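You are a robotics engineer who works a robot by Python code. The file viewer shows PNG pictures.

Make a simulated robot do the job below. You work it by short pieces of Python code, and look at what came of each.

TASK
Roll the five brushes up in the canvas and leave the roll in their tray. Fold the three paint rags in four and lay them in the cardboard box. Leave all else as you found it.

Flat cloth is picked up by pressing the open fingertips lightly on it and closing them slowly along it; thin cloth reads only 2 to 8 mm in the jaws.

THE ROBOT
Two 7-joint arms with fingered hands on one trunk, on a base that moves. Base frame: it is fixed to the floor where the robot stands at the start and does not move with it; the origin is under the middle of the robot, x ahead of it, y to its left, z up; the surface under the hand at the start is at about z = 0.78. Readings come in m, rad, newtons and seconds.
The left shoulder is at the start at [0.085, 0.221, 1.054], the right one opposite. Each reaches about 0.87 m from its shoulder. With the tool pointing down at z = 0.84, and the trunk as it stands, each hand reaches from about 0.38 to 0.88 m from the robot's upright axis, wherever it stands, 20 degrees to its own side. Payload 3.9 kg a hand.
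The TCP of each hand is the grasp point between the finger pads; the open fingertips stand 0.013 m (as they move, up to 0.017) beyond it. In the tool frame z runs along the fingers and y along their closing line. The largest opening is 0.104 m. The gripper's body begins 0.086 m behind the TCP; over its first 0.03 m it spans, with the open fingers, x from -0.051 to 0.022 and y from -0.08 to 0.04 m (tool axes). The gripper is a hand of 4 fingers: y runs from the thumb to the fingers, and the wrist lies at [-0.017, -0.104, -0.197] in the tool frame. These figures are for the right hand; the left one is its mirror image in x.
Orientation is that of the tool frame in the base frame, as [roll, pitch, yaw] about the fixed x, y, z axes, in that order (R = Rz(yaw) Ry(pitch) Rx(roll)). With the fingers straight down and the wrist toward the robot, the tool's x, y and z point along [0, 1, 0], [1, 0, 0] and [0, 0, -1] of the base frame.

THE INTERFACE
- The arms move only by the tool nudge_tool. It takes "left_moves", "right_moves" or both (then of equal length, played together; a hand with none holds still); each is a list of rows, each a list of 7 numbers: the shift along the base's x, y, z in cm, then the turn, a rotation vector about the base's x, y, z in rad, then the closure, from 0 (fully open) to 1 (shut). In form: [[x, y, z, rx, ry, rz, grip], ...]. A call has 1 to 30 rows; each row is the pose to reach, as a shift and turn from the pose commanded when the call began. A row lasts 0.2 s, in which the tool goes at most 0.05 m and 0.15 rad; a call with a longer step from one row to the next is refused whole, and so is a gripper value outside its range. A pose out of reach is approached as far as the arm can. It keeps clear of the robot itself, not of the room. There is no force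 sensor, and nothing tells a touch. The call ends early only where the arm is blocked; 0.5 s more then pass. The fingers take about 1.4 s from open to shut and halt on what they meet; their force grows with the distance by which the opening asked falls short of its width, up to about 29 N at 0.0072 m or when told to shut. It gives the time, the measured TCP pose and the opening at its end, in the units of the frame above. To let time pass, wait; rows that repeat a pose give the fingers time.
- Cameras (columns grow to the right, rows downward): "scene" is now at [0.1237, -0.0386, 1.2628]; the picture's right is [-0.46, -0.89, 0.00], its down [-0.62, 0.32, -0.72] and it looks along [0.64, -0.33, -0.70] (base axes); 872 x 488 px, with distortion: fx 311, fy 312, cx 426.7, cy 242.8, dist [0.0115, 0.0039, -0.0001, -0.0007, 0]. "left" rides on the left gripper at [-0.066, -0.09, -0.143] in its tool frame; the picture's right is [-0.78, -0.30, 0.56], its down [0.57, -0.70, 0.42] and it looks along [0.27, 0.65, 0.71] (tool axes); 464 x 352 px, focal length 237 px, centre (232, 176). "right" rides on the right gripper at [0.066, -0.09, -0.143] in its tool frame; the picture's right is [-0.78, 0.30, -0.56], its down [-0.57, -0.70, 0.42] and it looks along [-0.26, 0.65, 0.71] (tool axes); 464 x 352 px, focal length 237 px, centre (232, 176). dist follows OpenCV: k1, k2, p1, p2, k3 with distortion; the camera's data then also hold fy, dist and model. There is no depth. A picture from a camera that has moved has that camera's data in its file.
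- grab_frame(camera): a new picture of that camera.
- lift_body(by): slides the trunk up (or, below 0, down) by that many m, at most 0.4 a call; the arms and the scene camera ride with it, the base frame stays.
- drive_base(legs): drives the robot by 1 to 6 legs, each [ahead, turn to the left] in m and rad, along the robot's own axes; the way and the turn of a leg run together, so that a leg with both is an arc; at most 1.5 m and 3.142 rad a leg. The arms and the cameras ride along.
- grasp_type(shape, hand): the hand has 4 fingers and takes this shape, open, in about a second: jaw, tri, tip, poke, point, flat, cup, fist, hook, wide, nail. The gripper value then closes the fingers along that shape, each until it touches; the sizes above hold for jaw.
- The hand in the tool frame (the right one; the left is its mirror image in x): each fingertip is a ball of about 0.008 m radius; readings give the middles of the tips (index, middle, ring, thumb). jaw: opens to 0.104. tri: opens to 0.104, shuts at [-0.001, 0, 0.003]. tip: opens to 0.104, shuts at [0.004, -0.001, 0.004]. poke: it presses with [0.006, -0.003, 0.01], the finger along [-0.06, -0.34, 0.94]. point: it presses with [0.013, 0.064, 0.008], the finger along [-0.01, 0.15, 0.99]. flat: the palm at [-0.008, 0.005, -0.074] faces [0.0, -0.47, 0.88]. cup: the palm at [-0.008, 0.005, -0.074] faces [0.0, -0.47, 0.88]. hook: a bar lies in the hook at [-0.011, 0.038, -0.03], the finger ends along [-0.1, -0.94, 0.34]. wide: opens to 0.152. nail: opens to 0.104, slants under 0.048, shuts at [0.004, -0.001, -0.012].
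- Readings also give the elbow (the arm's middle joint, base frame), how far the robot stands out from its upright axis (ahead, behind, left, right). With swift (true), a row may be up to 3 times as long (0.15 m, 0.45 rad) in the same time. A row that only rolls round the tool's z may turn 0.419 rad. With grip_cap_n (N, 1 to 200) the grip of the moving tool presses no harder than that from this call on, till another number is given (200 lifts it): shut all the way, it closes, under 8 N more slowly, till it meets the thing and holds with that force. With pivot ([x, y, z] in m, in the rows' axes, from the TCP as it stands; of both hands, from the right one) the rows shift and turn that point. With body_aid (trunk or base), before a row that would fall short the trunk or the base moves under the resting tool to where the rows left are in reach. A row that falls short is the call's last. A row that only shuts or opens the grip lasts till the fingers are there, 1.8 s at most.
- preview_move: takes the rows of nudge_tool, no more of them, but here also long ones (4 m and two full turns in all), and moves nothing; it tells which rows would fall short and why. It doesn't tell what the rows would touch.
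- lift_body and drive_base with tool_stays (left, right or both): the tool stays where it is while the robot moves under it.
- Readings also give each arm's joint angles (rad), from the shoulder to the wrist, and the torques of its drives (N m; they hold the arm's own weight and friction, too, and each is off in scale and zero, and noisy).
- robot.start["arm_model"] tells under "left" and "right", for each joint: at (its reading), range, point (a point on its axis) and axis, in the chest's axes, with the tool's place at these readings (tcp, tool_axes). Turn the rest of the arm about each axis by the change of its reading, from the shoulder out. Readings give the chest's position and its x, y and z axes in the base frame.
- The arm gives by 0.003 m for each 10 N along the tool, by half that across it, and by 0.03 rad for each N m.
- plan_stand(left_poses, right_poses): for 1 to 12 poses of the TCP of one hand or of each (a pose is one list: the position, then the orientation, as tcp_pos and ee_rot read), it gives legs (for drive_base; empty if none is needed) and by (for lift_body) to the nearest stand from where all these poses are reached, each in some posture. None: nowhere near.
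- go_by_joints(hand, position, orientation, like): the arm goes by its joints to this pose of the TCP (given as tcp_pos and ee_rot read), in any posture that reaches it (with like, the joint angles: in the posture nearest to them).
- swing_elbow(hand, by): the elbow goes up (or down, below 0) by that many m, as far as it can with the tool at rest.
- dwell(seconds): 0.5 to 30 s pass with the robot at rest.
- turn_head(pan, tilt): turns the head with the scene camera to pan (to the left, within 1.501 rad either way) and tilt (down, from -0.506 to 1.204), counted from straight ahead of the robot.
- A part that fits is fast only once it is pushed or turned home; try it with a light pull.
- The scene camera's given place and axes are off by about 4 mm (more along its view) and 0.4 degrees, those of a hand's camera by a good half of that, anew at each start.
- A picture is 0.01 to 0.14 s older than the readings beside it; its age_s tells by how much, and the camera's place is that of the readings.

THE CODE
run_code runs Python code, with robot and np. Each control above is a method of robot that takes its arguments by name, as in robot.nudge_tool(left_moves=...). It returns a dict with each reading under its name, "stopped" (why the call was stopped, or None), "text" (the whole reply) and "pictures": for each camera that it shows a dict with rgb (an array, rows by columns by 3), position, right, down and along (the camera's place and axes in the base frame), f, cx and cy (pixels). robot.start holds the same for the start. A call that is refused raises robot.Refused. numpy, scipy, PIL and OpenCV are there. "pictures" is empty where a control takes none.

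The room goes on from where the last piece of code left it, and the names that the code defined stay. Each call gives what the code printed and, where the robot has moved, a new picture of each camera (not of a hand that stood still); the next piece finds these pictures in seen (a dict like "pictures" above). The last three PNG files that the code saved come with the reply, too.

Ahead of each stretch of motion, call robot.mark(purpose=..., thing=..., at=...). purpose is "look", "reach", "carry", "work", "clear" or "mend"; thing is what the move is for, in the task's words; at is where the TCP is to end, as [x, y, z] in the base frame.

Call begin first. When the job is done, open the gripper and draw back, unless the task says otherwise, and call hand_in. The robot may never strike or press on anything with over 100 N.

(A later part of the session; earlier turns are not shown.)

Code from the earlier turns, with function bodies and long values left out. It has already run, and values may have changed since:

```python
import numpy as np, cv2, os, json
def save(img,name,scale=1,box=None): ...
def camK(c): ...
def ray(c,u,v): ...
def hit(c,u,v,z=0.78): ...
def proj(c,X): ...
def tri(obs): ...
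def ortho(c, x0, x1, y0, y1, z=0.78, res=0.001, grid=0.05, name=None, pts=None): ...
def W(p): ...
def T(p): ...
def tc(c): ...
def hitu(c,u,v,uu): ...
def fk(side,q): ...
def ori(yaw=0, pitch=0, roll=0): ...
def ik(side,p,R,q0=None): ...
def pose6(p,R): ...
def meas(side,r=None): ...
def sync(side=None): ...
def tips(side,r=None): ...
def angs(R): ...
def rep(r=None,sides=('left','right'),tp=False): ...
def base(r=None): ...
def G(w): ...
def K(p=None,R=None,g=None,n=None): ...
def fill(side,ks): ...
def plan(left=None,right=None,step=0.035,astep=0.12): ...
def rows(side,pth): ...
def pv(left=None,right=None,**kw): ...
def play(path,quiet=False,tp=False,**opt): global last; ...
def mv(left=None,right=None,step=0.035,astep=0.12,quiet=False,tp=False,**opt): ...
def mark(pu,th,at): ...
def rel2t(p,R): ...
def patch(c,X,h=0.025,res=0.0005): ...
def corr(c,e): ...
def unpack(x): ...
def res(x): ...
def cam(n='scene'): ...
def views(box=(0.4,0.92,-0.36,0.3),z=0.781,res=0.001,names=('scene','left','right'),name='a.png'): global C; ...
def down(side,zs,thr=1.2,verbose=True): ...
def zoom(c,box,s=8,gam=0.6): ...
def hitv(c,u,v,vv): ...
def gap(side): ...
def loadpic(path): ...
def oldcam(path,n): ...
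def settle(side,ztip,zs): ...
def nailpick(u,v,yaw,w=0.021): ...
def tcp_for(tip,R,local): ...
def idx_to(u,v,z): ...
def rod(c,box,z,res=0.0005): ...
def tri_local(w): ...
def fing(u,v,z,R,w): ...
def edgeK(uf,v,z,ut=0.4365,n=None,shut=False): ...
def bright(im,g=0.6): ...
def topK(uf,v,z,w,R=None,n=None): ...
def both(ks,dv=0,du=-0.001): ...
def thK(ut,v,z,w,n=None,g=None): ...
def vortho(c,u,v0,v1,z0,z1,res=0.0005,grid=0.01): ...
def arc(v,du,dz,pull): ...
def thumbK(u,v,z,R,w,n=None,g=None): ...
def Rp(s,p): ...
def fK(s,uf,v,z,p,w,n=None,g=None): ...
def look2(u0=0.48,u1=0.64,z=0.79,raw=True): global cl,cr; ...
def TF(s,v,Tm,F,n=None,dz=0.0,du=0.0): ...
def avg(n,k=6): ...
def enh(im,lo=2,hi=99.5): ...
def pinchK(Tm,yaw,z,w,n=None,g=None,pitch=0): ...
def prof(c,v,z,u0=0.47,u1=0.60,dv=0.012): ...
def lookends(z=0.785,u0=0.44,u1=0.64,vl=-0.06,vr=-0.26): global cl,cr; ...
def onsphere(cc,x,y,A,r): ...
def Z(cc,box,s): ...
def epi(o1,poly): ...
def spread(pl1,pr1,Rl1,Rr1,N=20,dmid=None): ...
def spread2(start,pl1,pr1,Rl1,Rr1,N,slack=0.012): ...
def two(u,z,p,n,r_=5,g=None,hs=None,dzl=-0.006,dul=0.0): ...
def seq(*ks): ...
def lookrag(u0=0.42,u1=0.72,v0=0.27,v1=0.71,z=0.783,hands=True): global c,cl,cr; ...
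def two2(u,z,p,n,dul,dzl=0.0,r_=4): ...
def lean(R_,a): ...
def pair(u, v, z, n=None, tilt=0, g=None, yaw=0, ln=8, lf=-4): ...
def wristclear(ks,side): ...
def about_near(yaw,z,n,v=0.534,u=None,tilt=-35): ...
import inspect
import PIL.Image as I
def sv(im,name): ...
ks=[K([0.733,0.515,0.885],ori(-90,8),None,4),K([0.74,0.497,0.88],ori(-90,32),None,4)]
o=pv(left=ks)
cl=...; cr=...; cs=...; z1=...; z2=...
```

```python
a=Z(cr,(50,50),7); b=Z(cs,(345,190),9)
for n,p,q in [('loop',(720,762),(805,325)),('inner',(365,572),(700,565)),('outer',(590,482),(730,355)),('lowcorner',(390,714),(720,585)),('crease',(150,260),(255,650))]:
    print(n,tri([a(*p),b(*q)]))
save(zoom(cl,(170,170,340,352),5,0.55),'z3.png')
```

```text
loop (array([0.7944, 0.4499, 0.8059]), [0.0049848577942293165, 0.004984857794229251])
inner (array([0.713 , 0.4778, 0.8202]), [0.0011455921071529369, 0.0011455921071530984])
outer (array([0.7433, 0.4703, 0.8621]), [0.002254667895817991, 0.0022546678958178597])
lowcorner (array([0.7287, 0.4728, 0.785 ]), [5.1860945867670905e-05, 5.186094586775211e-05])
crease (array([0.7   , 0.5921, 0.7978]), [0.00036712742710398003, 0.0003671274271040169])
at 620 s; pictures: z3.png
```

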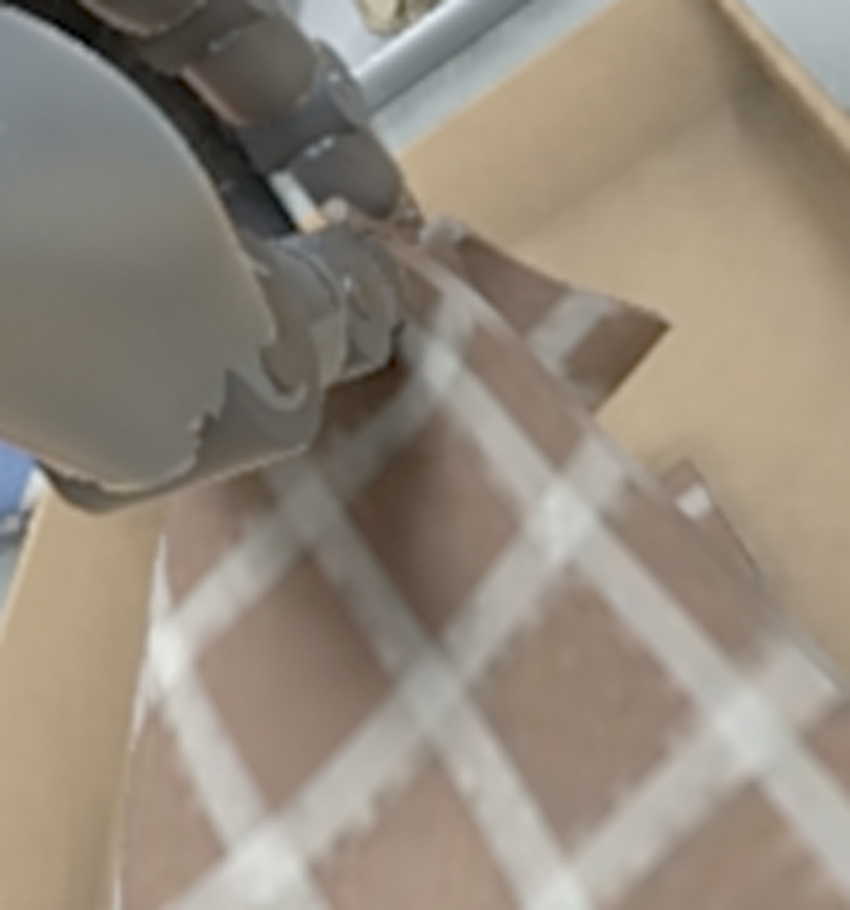

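```python
ks=[K([0.78,0.510,0.876],ori(-90,32),None,3),K([0.782,0.512,0.858],None,None,2),K([0.76,0.512,0.842],None,None,3)]
o=pv(left=ks); print(o['text'][:60])
mv(left=ks)
def lk():
    global cs,cl,cr
    cs=avg('scene',5); cl=avg('left',5); cr=avg('right',5)
    z1=zoom(cr,(50,50,200,170),7,0.55); save(z1,'z1.png')
    z2=zoom(cs,(345,190,450,280),9,0.55); save(z2,'z2.png')
lk()
```

```text
every row is in reach
left fingertips at the last pose, as now bent (base frame): [[0.846, 0.325, 0.844], [0.864, 0.321, 0.843], [0.894, 0.365, 0.893], [0.856, 0.339, 0.838]]
every row is in reach
left fingertips at the last pose, as n
left tcp [0.7598 0.516  0.8407] err mm [-0.2  4.  -1.3] ypr [-89.8  32.1   0.3] w 0.0058 elbow [0.51 0.85 1.13]
at 622 s; pictures: scene, left, z1.png, z2.png
```

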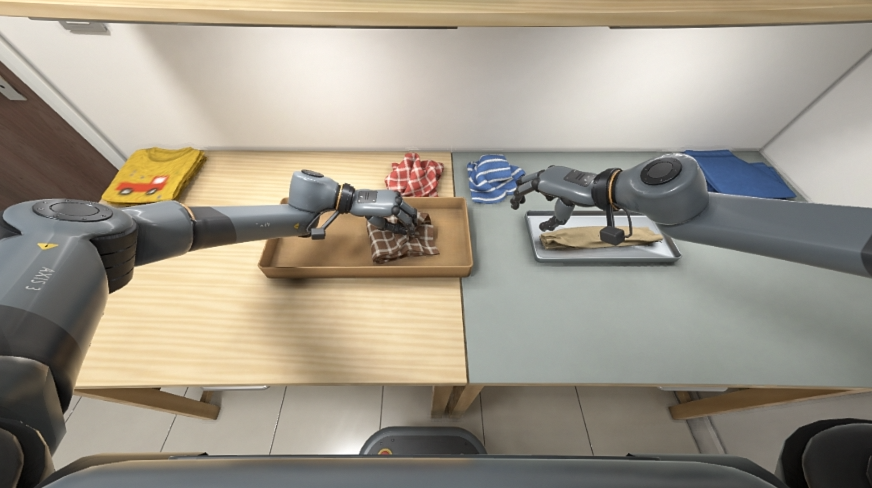

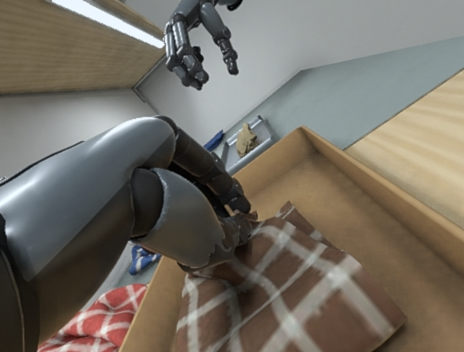

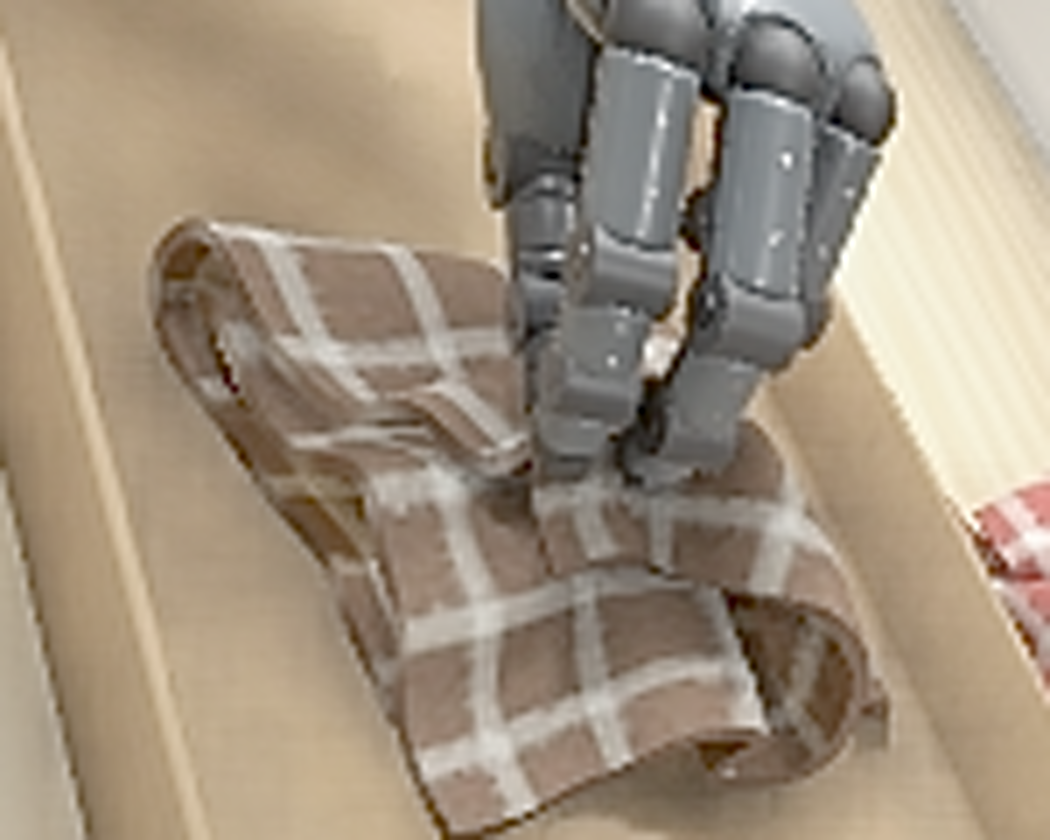

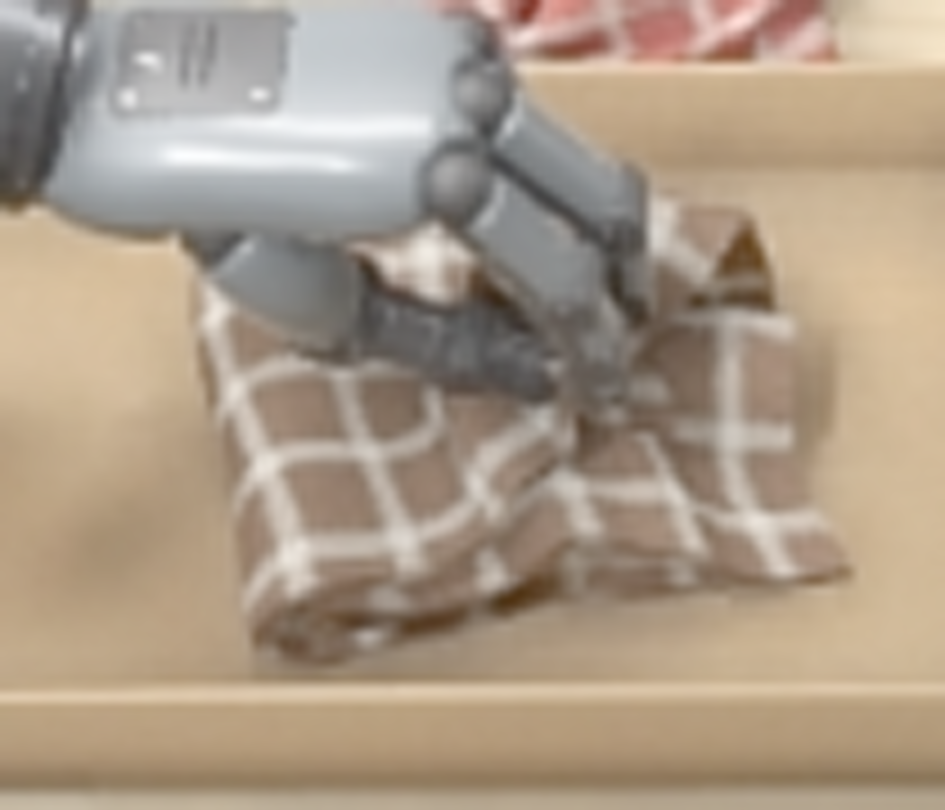

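```python
a=Z(cr,(50,50),7); b=Z(cs,(345,190),9)
for n,p,q in [('loop',(860,690),(748,215)),('inner',(450,838),(850,575)),('outer',(556,575),(668,395)),('innerfar',(770,730),(795,320)),('crease',(155,280),(255,640))]:
    print(n,tri([a(*p),b(*q)]))
save(zoom(cl,(170,170,420,352),4,0.55),'z3.png')
save(ortho(cs,0.64,0.92,0.36,0.68,z=0.792,res=0.0004,grid=0.02),'o.png')
```

```text
loop (array([0.8301, 0.4661, 0.8155]), [0.0015282287523208213, 0.0015282287523206198])
inner (array([0.7318, 0.4383, 0.7862]), [0.00033004515961926, 0.0003300451596192584])
outer (array([0.7586, 0.4867, 0.822 ]), [0.004293017751483459, 0.004293017751483694])
innerfar (array([0.7993, 0.453 , 0.8112]), [0.0008441402778885806, 0.0008441402778885543])
crease (array([0.7037, 0.5932, 0.7931]), [0.0015193205890583876, 0.0015193205890584355])
at 622 s; pictures: z3.png, o.png
```

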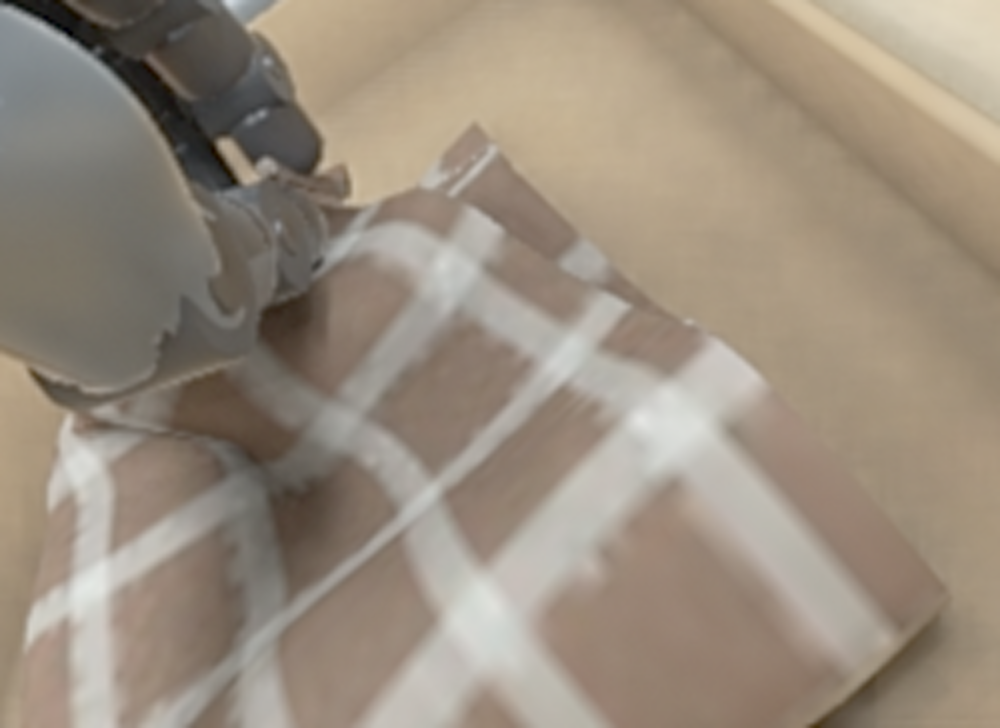

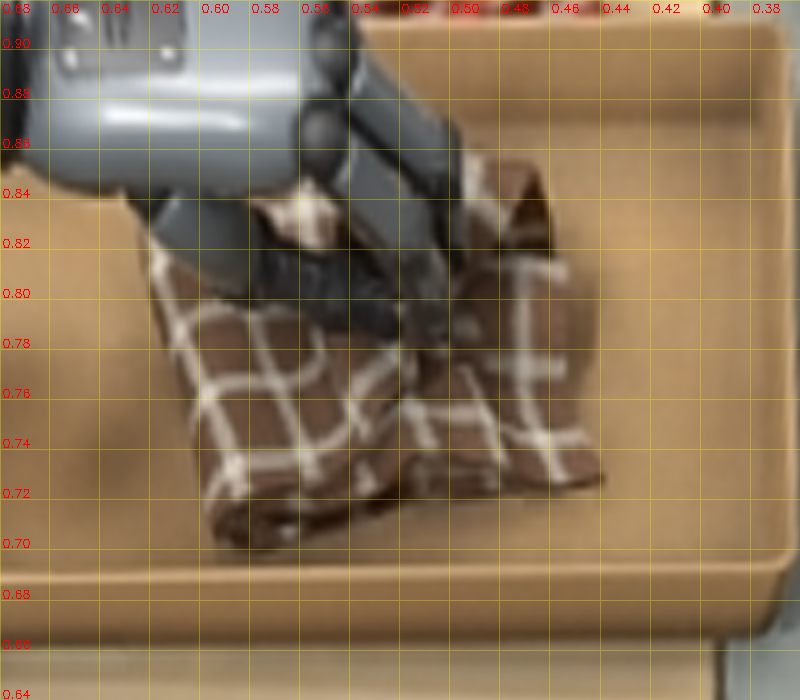

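```python
ks=[K([0.745,0.488,0.838],ori(-90,32),None,3),K([0.738,0.476,0.812],None,None,3)]
o=pv(left=ks); print(o['text'][:60])
mv(left=ks)
def lk():
    global cs,cl,cr
    cs=avg('scene',5); cl=avg('left',5); cr=avg('right',5)
    z1=zoom(cr,(50,60,210,195),6,0.55); save(z1,'z1.png')
    z2=zoom(cs,(350,190,460,280),9,0.55); save(z2,'z2.png')
lk()
```

```text
every row is in reach
left fingertips at the last pose, as now bent (base frame): [[0.816, 0.294, 0.814], [0.835, 0.291, 0.813], [0.865, 0.335, 0.863], [0.827, 0.309, 0.808]]
every row is in reach
left fingertips at the last pose, as n
left tcp [0.7397 0.4801 0.8101] err mm [ 1.7  4.1 -1.9] ypr [-89.9  32.1   0.2] w 0.0058 elbow [0.51 0.83 1.11]
at 623 s; pictures: scene, left, z1.png, z2.png
```

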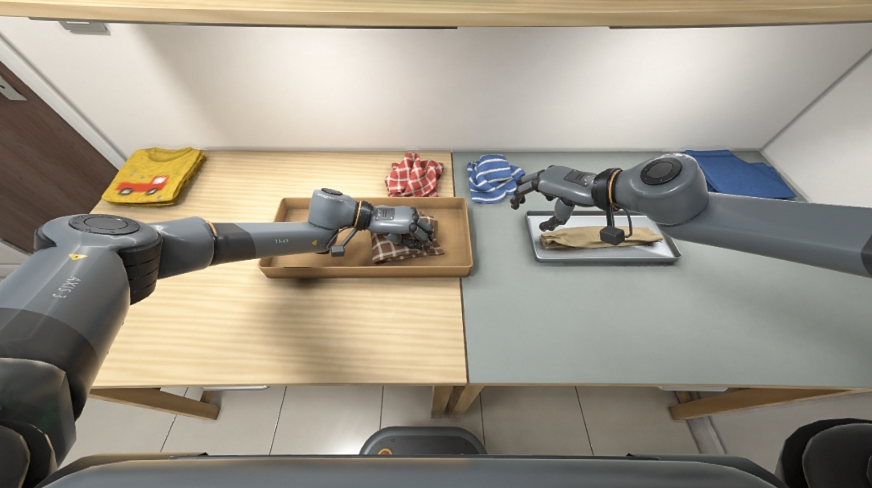

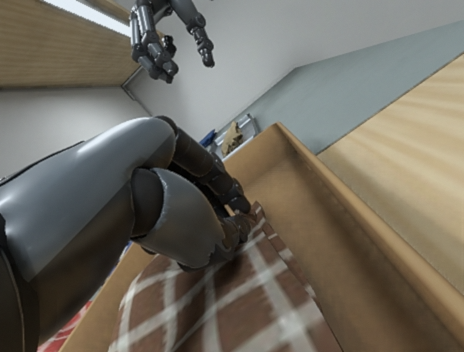

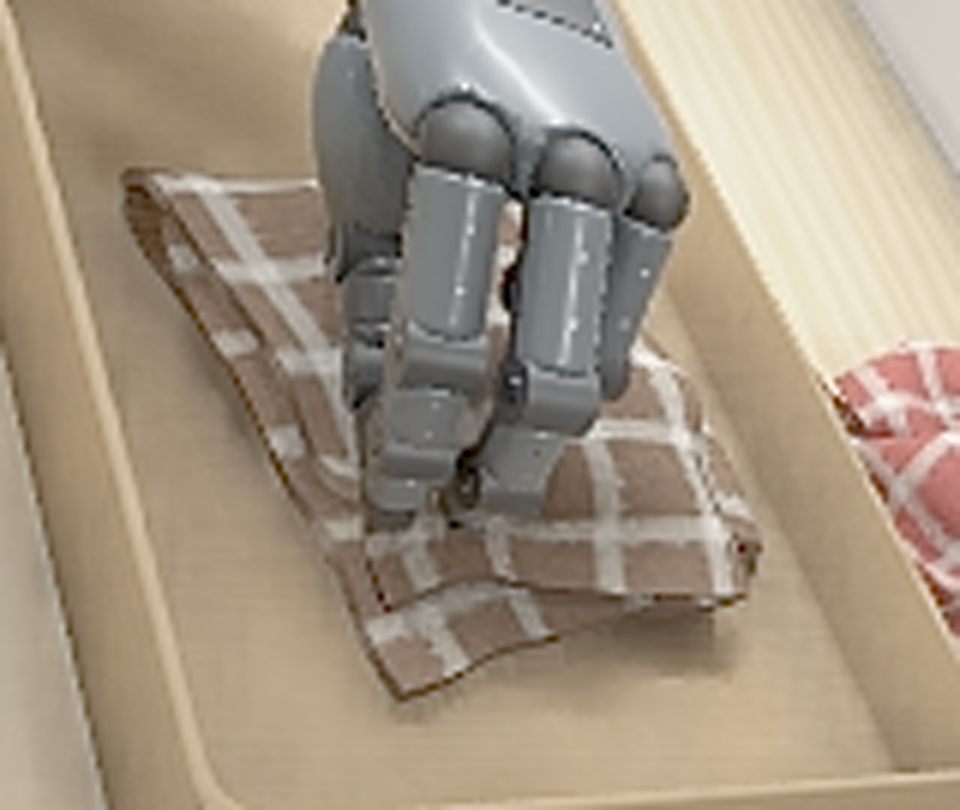

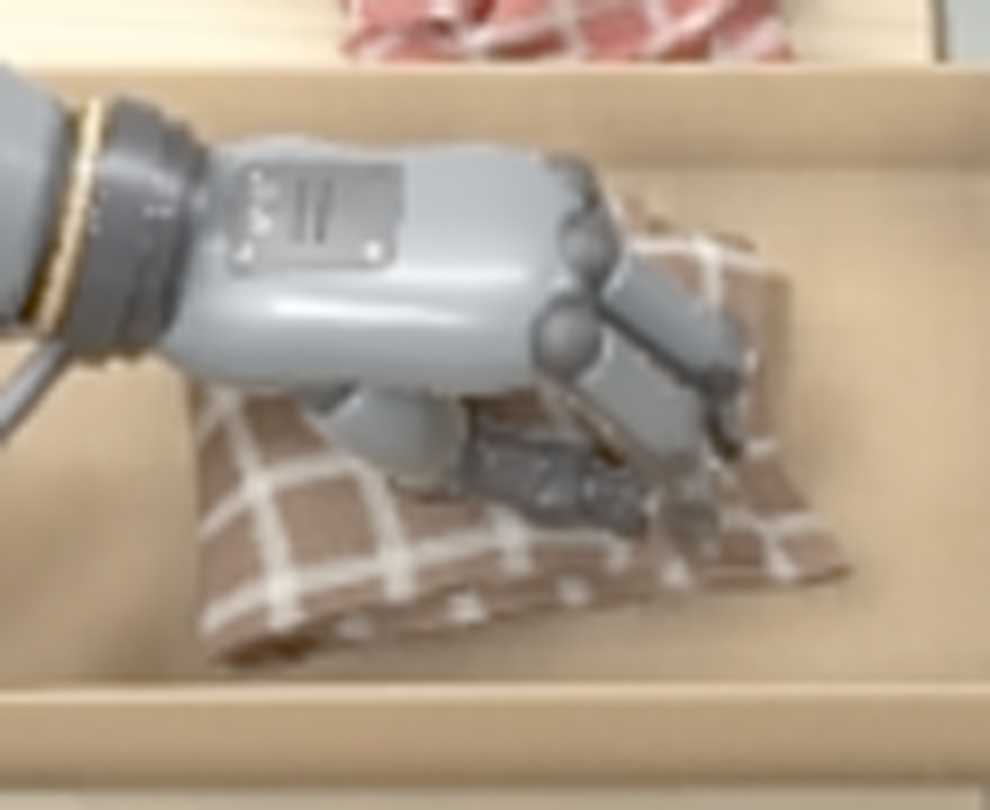

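```python
mark('clear','brown rag',[0.74,0.60,0.93])
ks=[K([0.738,0.476,0.814],ori(-90,28),G(0.028),3),K([0.738,0.48,0.85],ori(-90,25),G(0.04),3),K([0.74,0.62,0.93],ori(-75,20),G(0.05),6)]
o=pv(left=ks); print(o['text'][:30])
mv(left=ks)
lk()
save(ortho(cs,0.64,0.92,0.36,0.68,z=0.795,res=0.0004,grid=0.02),'o.png')
```

```text
every row is in reach
left fingertips at the last pose, as now bent (base frame): [[0.853, 0.432, 0.929], [0.872, 0.433, 0.929], [0.89, 0.472, 0.987], [0.86, 0.449, 0.927]]
every row is in reach
left fin
left tcp [0.7414 0.623  0.9285] err mm [ 1.4  3.  -1.5] ypr [-75.1  20.4   0.2] w 0.0497 elbow [0.44 0.93 1.23]
at 626 s; pictures: scene, left, z1.png, z2.png, o.png
```

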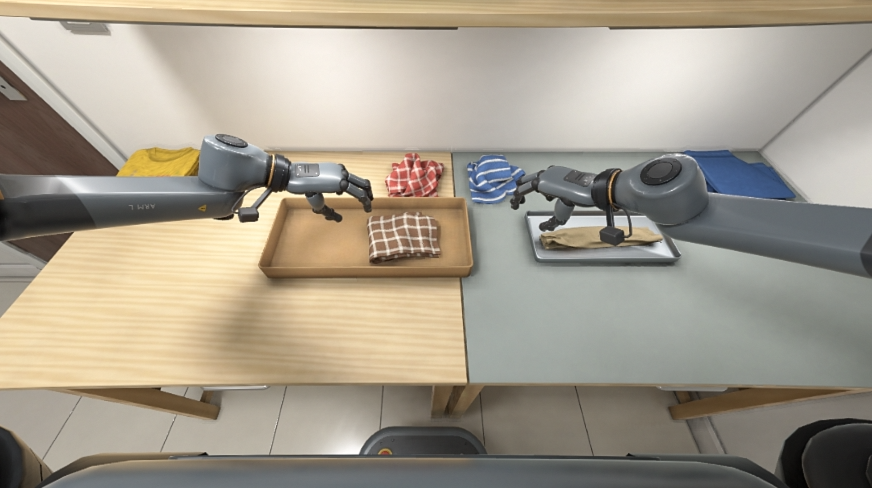

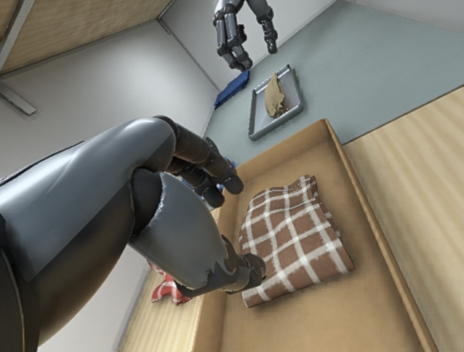

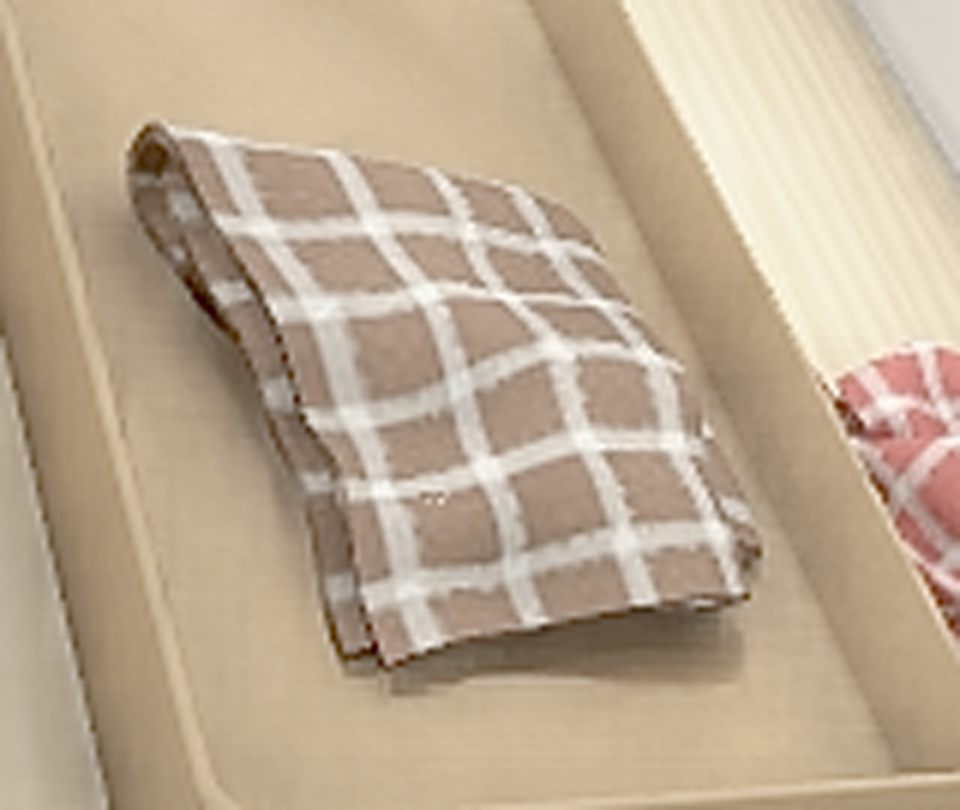

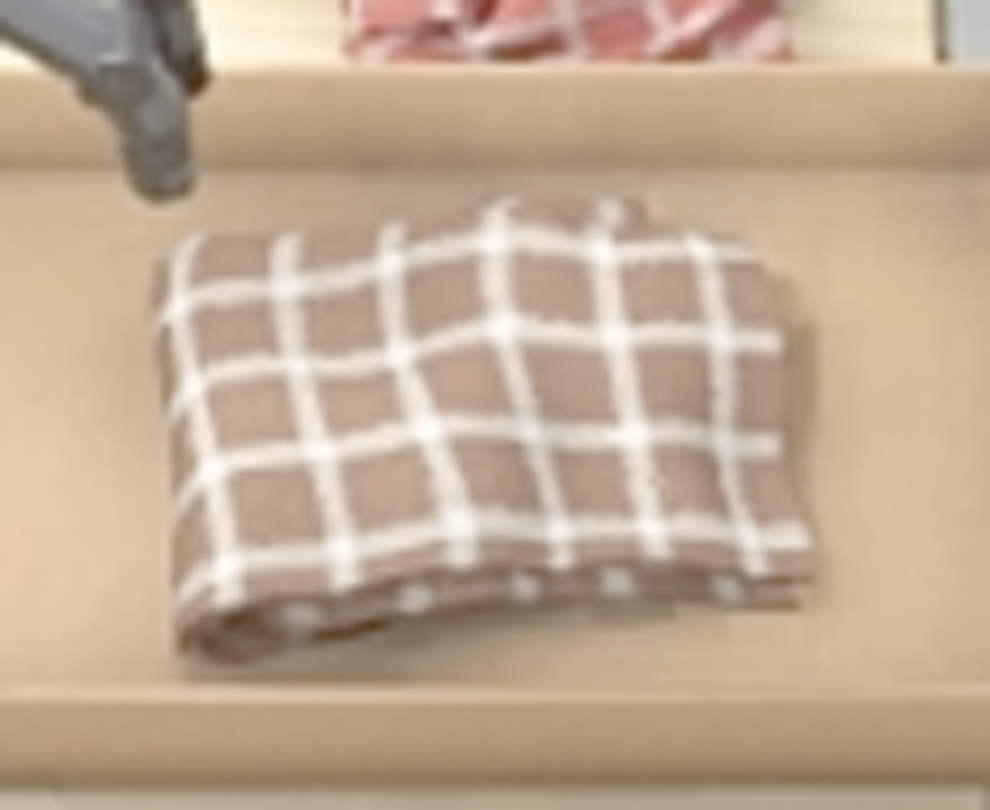

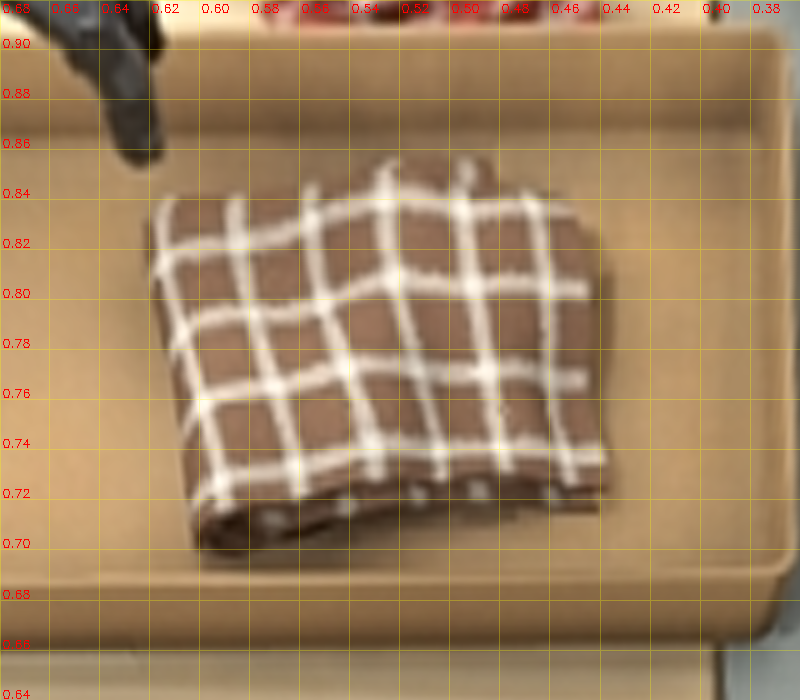

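```python
cs=avg('scene',10); cr=avg('right',8); cl=avg('left',8)
save(zoom(cs,(378,142,532,212),10,0.7),'z1.png')
save(ortho(cs,0.87,1.14,0.16,0.64,z=0.79,res=0.0004,grid=0.02),'o.png')
save(zoom(cr,(170,100,290,290),5,0.7),'z2.png')
```

```text
at 626 s; pictures: z1.png, o.png, z2.png
```

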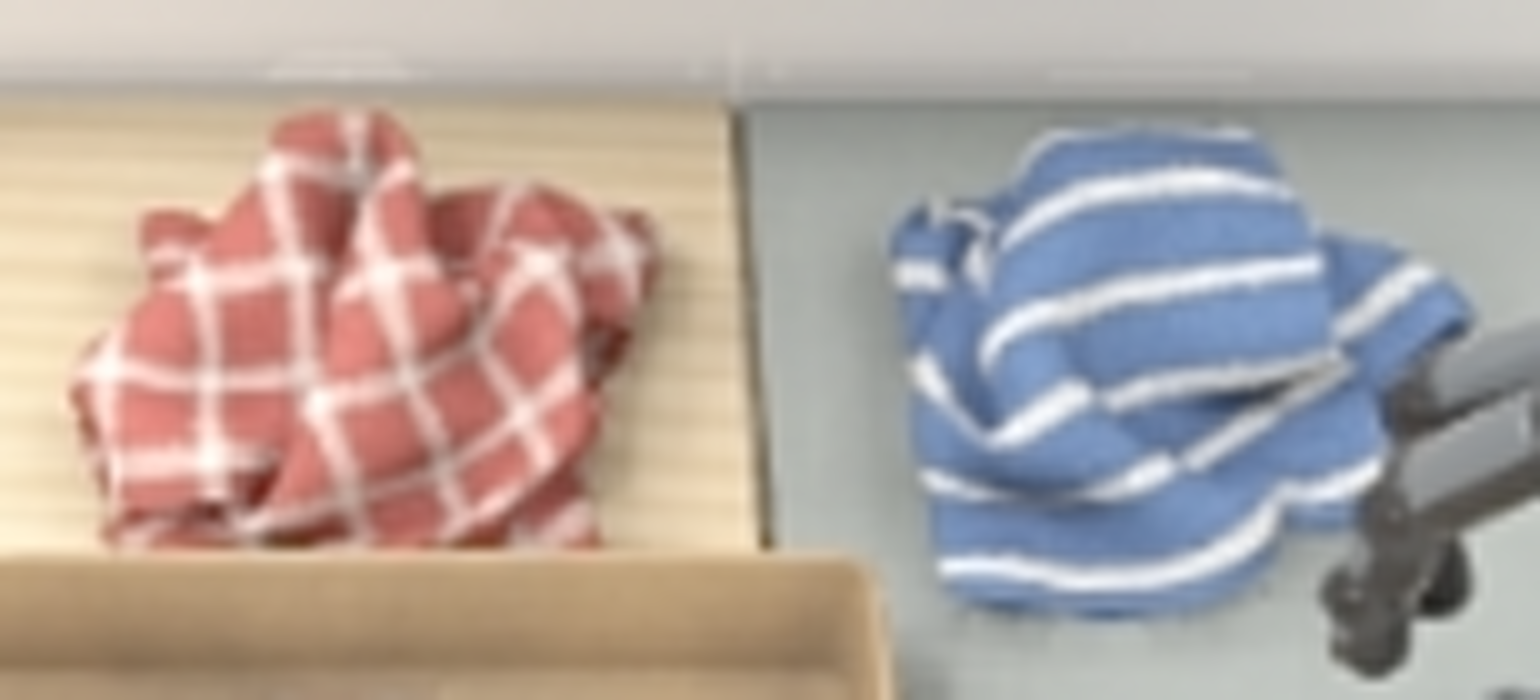

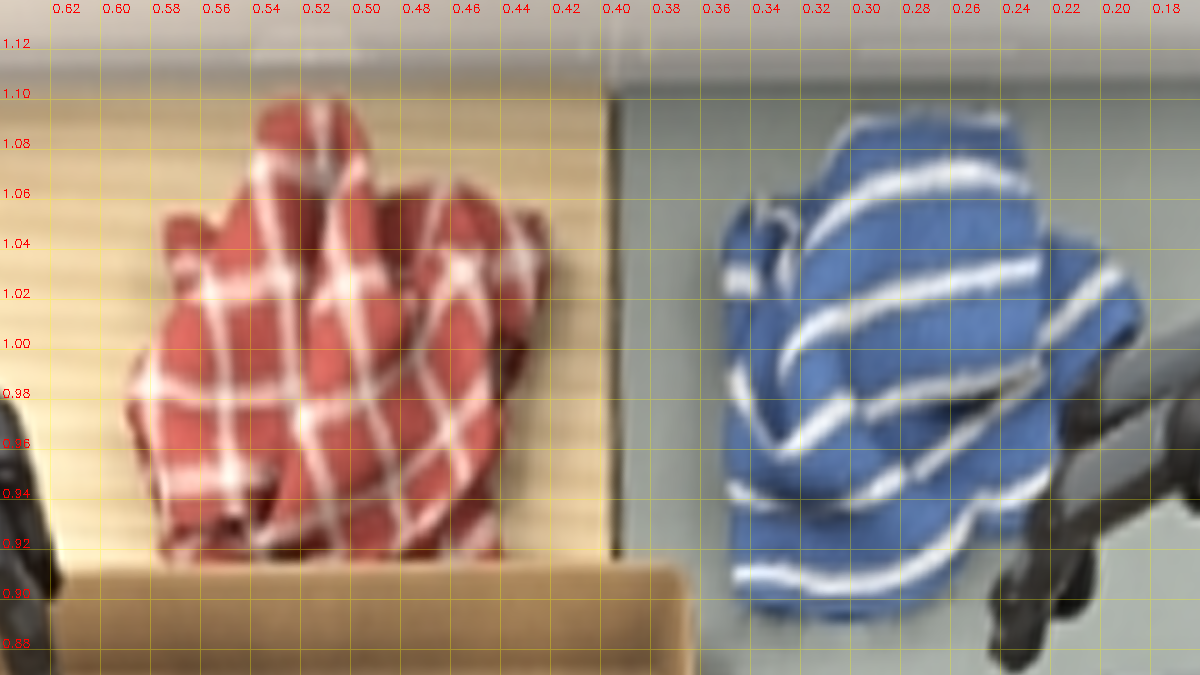

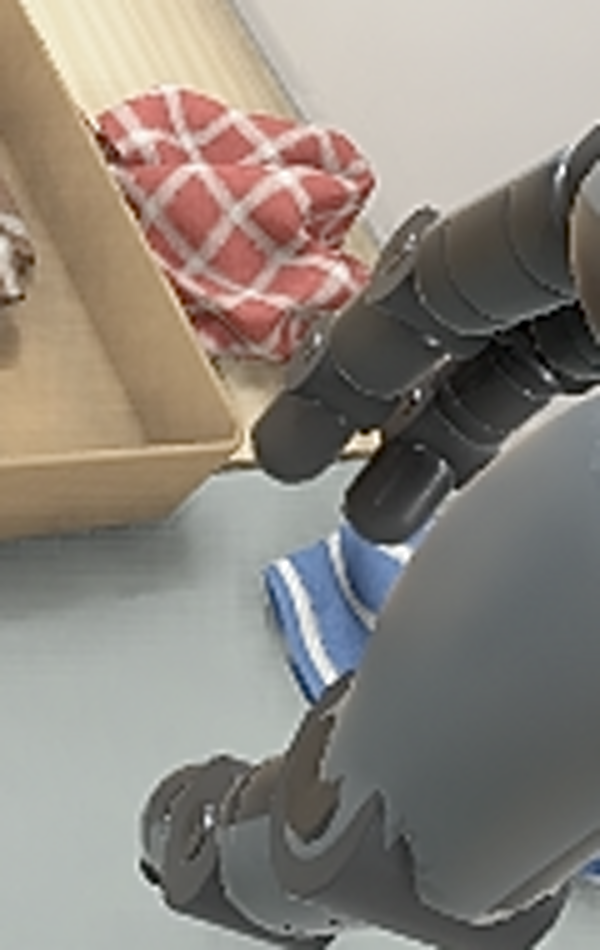

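```python
R=ori(10,25)
tgt=np.array([0.905,0.30,0.785])
p=tgt-0.10*R[:,2]-0.02*R[:,0]
print(p)
ks=[K(p,R,G(0.05),8)]
o=pv(right=ks); print(o['text'][:30]); print(wristclear(ks,'right').min())
mark('reach','blue rag',[0.905,0.325,0.79])
mv(right=ks)
cs=avg('scene',6); cr=avg('right',8); cl=avg('left',6)
save(zoom(cr,(40,100,300,352),4,0.7),'z1.png')
```

```text
[0.8669 0.273  0.8756]
every row is in reach
right fingertips at the last pose, as now bent (base frame): [[0.938, 0.085, 0.886], [0.938, 0.064, 0.886], [0.876, 0.047, 0.922], [0.877, 0.077, 0.859]]
every row is in reach
right fi
0.24
right tcp [0.8667 0.2751 0.8755] err mm [-0.2  2.1 -0.1] ypr [10.3 24.6  0.1] w 0.0497 elbow [0.47 0.03 1.19]
at 628 s; pictures: scene, right, z1.png
```

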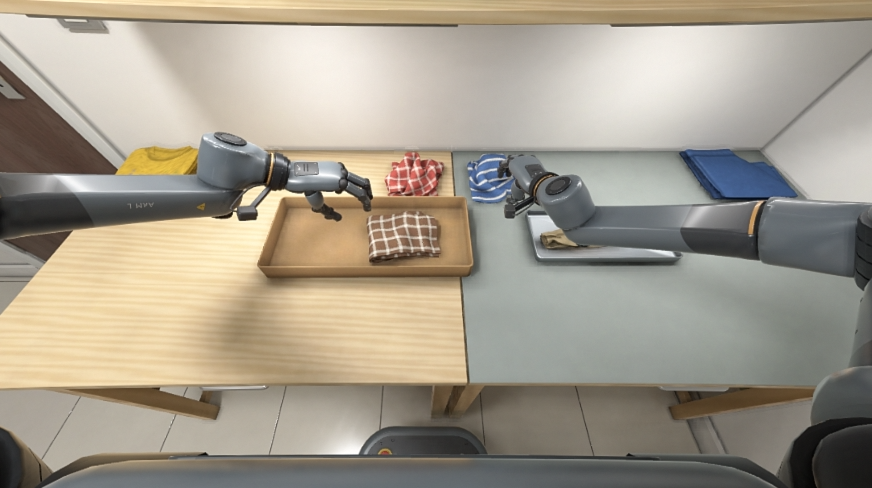

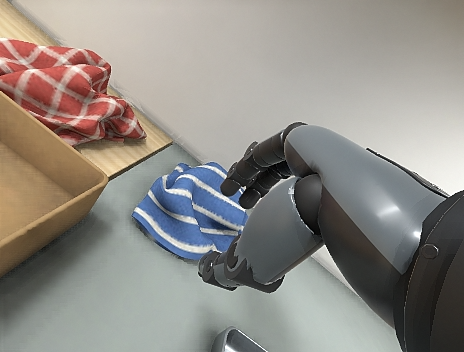

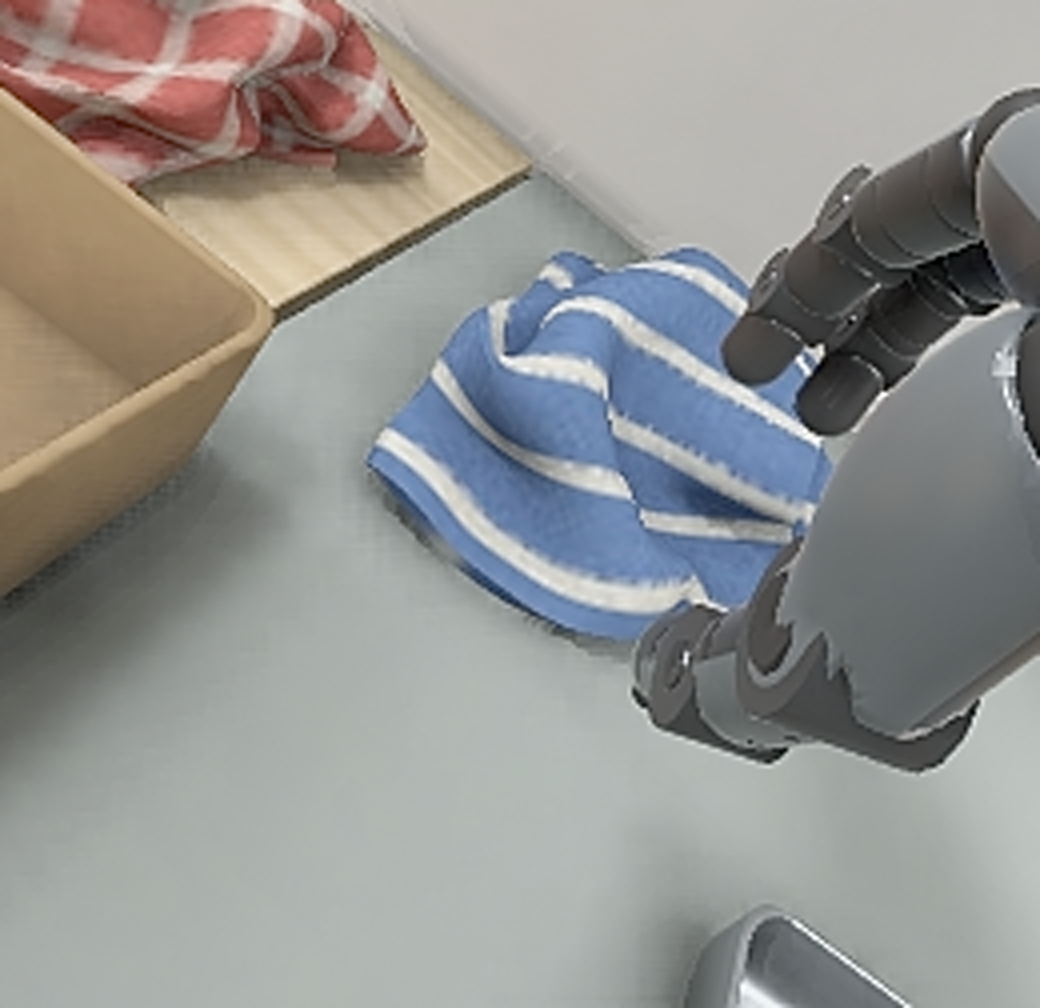

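```python
a=Z(cr,(40,100),4)
save(zoom(cs,(455,145,525,212),12,0.7),'z2.png')
save(zoom(cr,(120,185,210,270),10,0.7),'z1.png')
print(hit(cr,40+368/4,100+460/4,0.785), hit(cr,40+368/4,100+460/4,0.795))
print(hit(cs,378+945/10,142+600/10,0.785), hit(cs,378+945/10,142+600/10,0.795))
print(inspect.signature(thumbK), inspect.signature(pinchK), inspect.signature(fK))
```

```text
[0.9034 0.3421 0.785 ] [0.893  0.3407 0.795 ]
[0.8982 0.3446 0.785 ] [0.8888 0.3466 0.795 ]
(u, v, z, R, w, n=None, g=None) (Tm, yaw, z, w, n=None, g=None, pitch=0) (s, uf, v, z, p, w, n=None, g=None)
at 628 s; pictures: z2.png, z1.png
```

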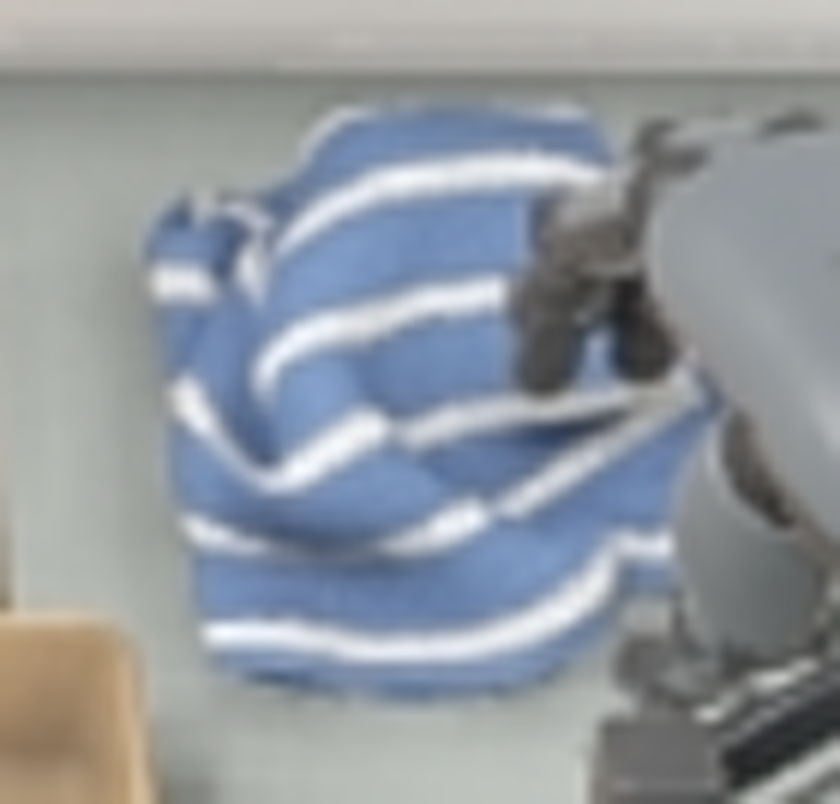

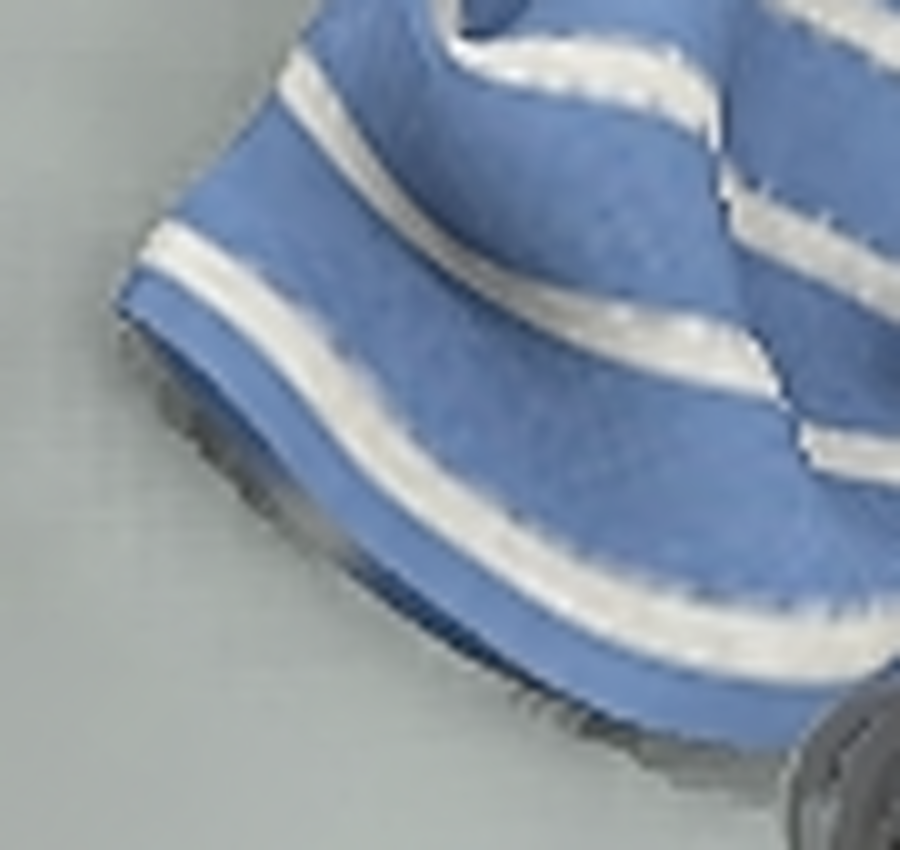

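```python
R=ori(-20,25)
print(thumbK(0.882,0.336,0.7885,R,0.036))
print(thumbK(0.905,0.328,0.7885,R,0.0))
t=tips('right'); m=meas('right'); print((t-m[0])@m[1])
a=Z(cr,(120,185),10); b=Z(cs,(455,145),12)
for n,p,q in [('corner',(118,308),(212,665)),('s1',(152,238),(203,632)),('s2',(288,68),(186,520)),('s2end',(772,385),(487,512))]:
    print(n,tri([a(*p),b(*q)]))
ks=[thumbK(0.872,0.333,0.83,R,0.038,5),thumbK(0.882,0.336,0.7885,R,0.038,4)]
o=pv(right=ks); print(o['text'][:300])
```

```text
{'p': array([0.903 , 0.3284, 0.8022]), 'R': array([[ 0.342 ,  0.8517,  0.3971],
       [ 0.9397, -0.31  , -0.1445],
       [ 0.    ,  0.4226, -0.9063]]), 'g': 0.6538461538461539, 'n': None}
{'p': array([0.9106, 0.326 , 0.7946]), 'R': array([[ 0.342 ,  0.8517,  0.3971],
       [ 0.9397, -0.31  , -0.1445],
       [ 0.    ,  0.4226, -0.9063]]), 'g': 1.0, 'n': None}
[[ 0.0102  0.0317  0.0041]
 [-0.0118  0.0326  0.0043]
 [-0.0306 -0.0076 -0.0539]
 [ 0.0003 -0.0338  0.0031]]
corner (array([0.9123, 0.3435, 0.7767]), [0.0008729357693955078, 0.0008729357693953745])
s1 (array([0.9175, 0.3458, 0.7823]), [0.0007589221595987576, 0.0007589221595988204])
s2 (array([0.9448, 0.3489, 0.7904]), [0.0010794088201738457, 0.0010794088201736506])
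s2end (array([0.9339, 0.2828, 0.8055]), [0.00012591272579169947, 0.00012591272579177973])
every row is in reach
right fingertips at the last pose, as now bent (base frame): [[0.986, 0.113, 0.813], [0.976, 0.095, 0.813], [0.914, 0.112, 0.849], [0.93, 0.138, 0.786]]
every row is in reach
right fingertips at the last pose, as now bent (base frame): [[0.986, 0.113, 0.813], [0.976, 0.095, 0.813], [0.914, 0.112, 0.849], [0.93, 0.138, 0.786]]
at 628 s; pictures: scene
```

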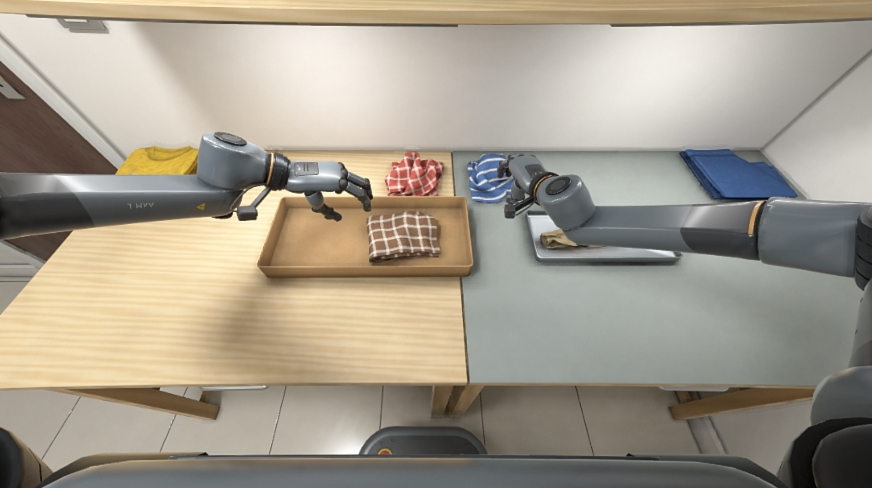

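```python
R=ori(-15,25)
ks=[thumbK(0.874,0.326,0.83,R,0.040,5),thumbK(0.884,0.330,0.789,R,0.040,4)]
mv(right=ks,tp=True)
cs=avg('scene',6); cr=avg('right',8)
save(zoom(cr,(100,140,330,352),4,0.7),'z1.png')
```

```text
right tcp [0.9069 0.3254 0.8042] err mm [-0.3  1.7  0.6] ypr [-14.7  24.7   0.1] w 0.04 elbow [0.53 0.14 1.12]
   tips [[0.9354, 0.3272, 0.8128], [0.9309, 0.3081, 0.8124], [0.8707, 0.3032, 0.85], [0.8835, 0.3318, 0.791]] 
   q [1.121, 0.682, -1.803, 1.316, 0.031, -0.995, 2.157] tau [16.56, 3.63, 7.32, 0.08, -0.82, -0.12, -0.06]
at 631 s; pictures: scene, right, z1.png
```

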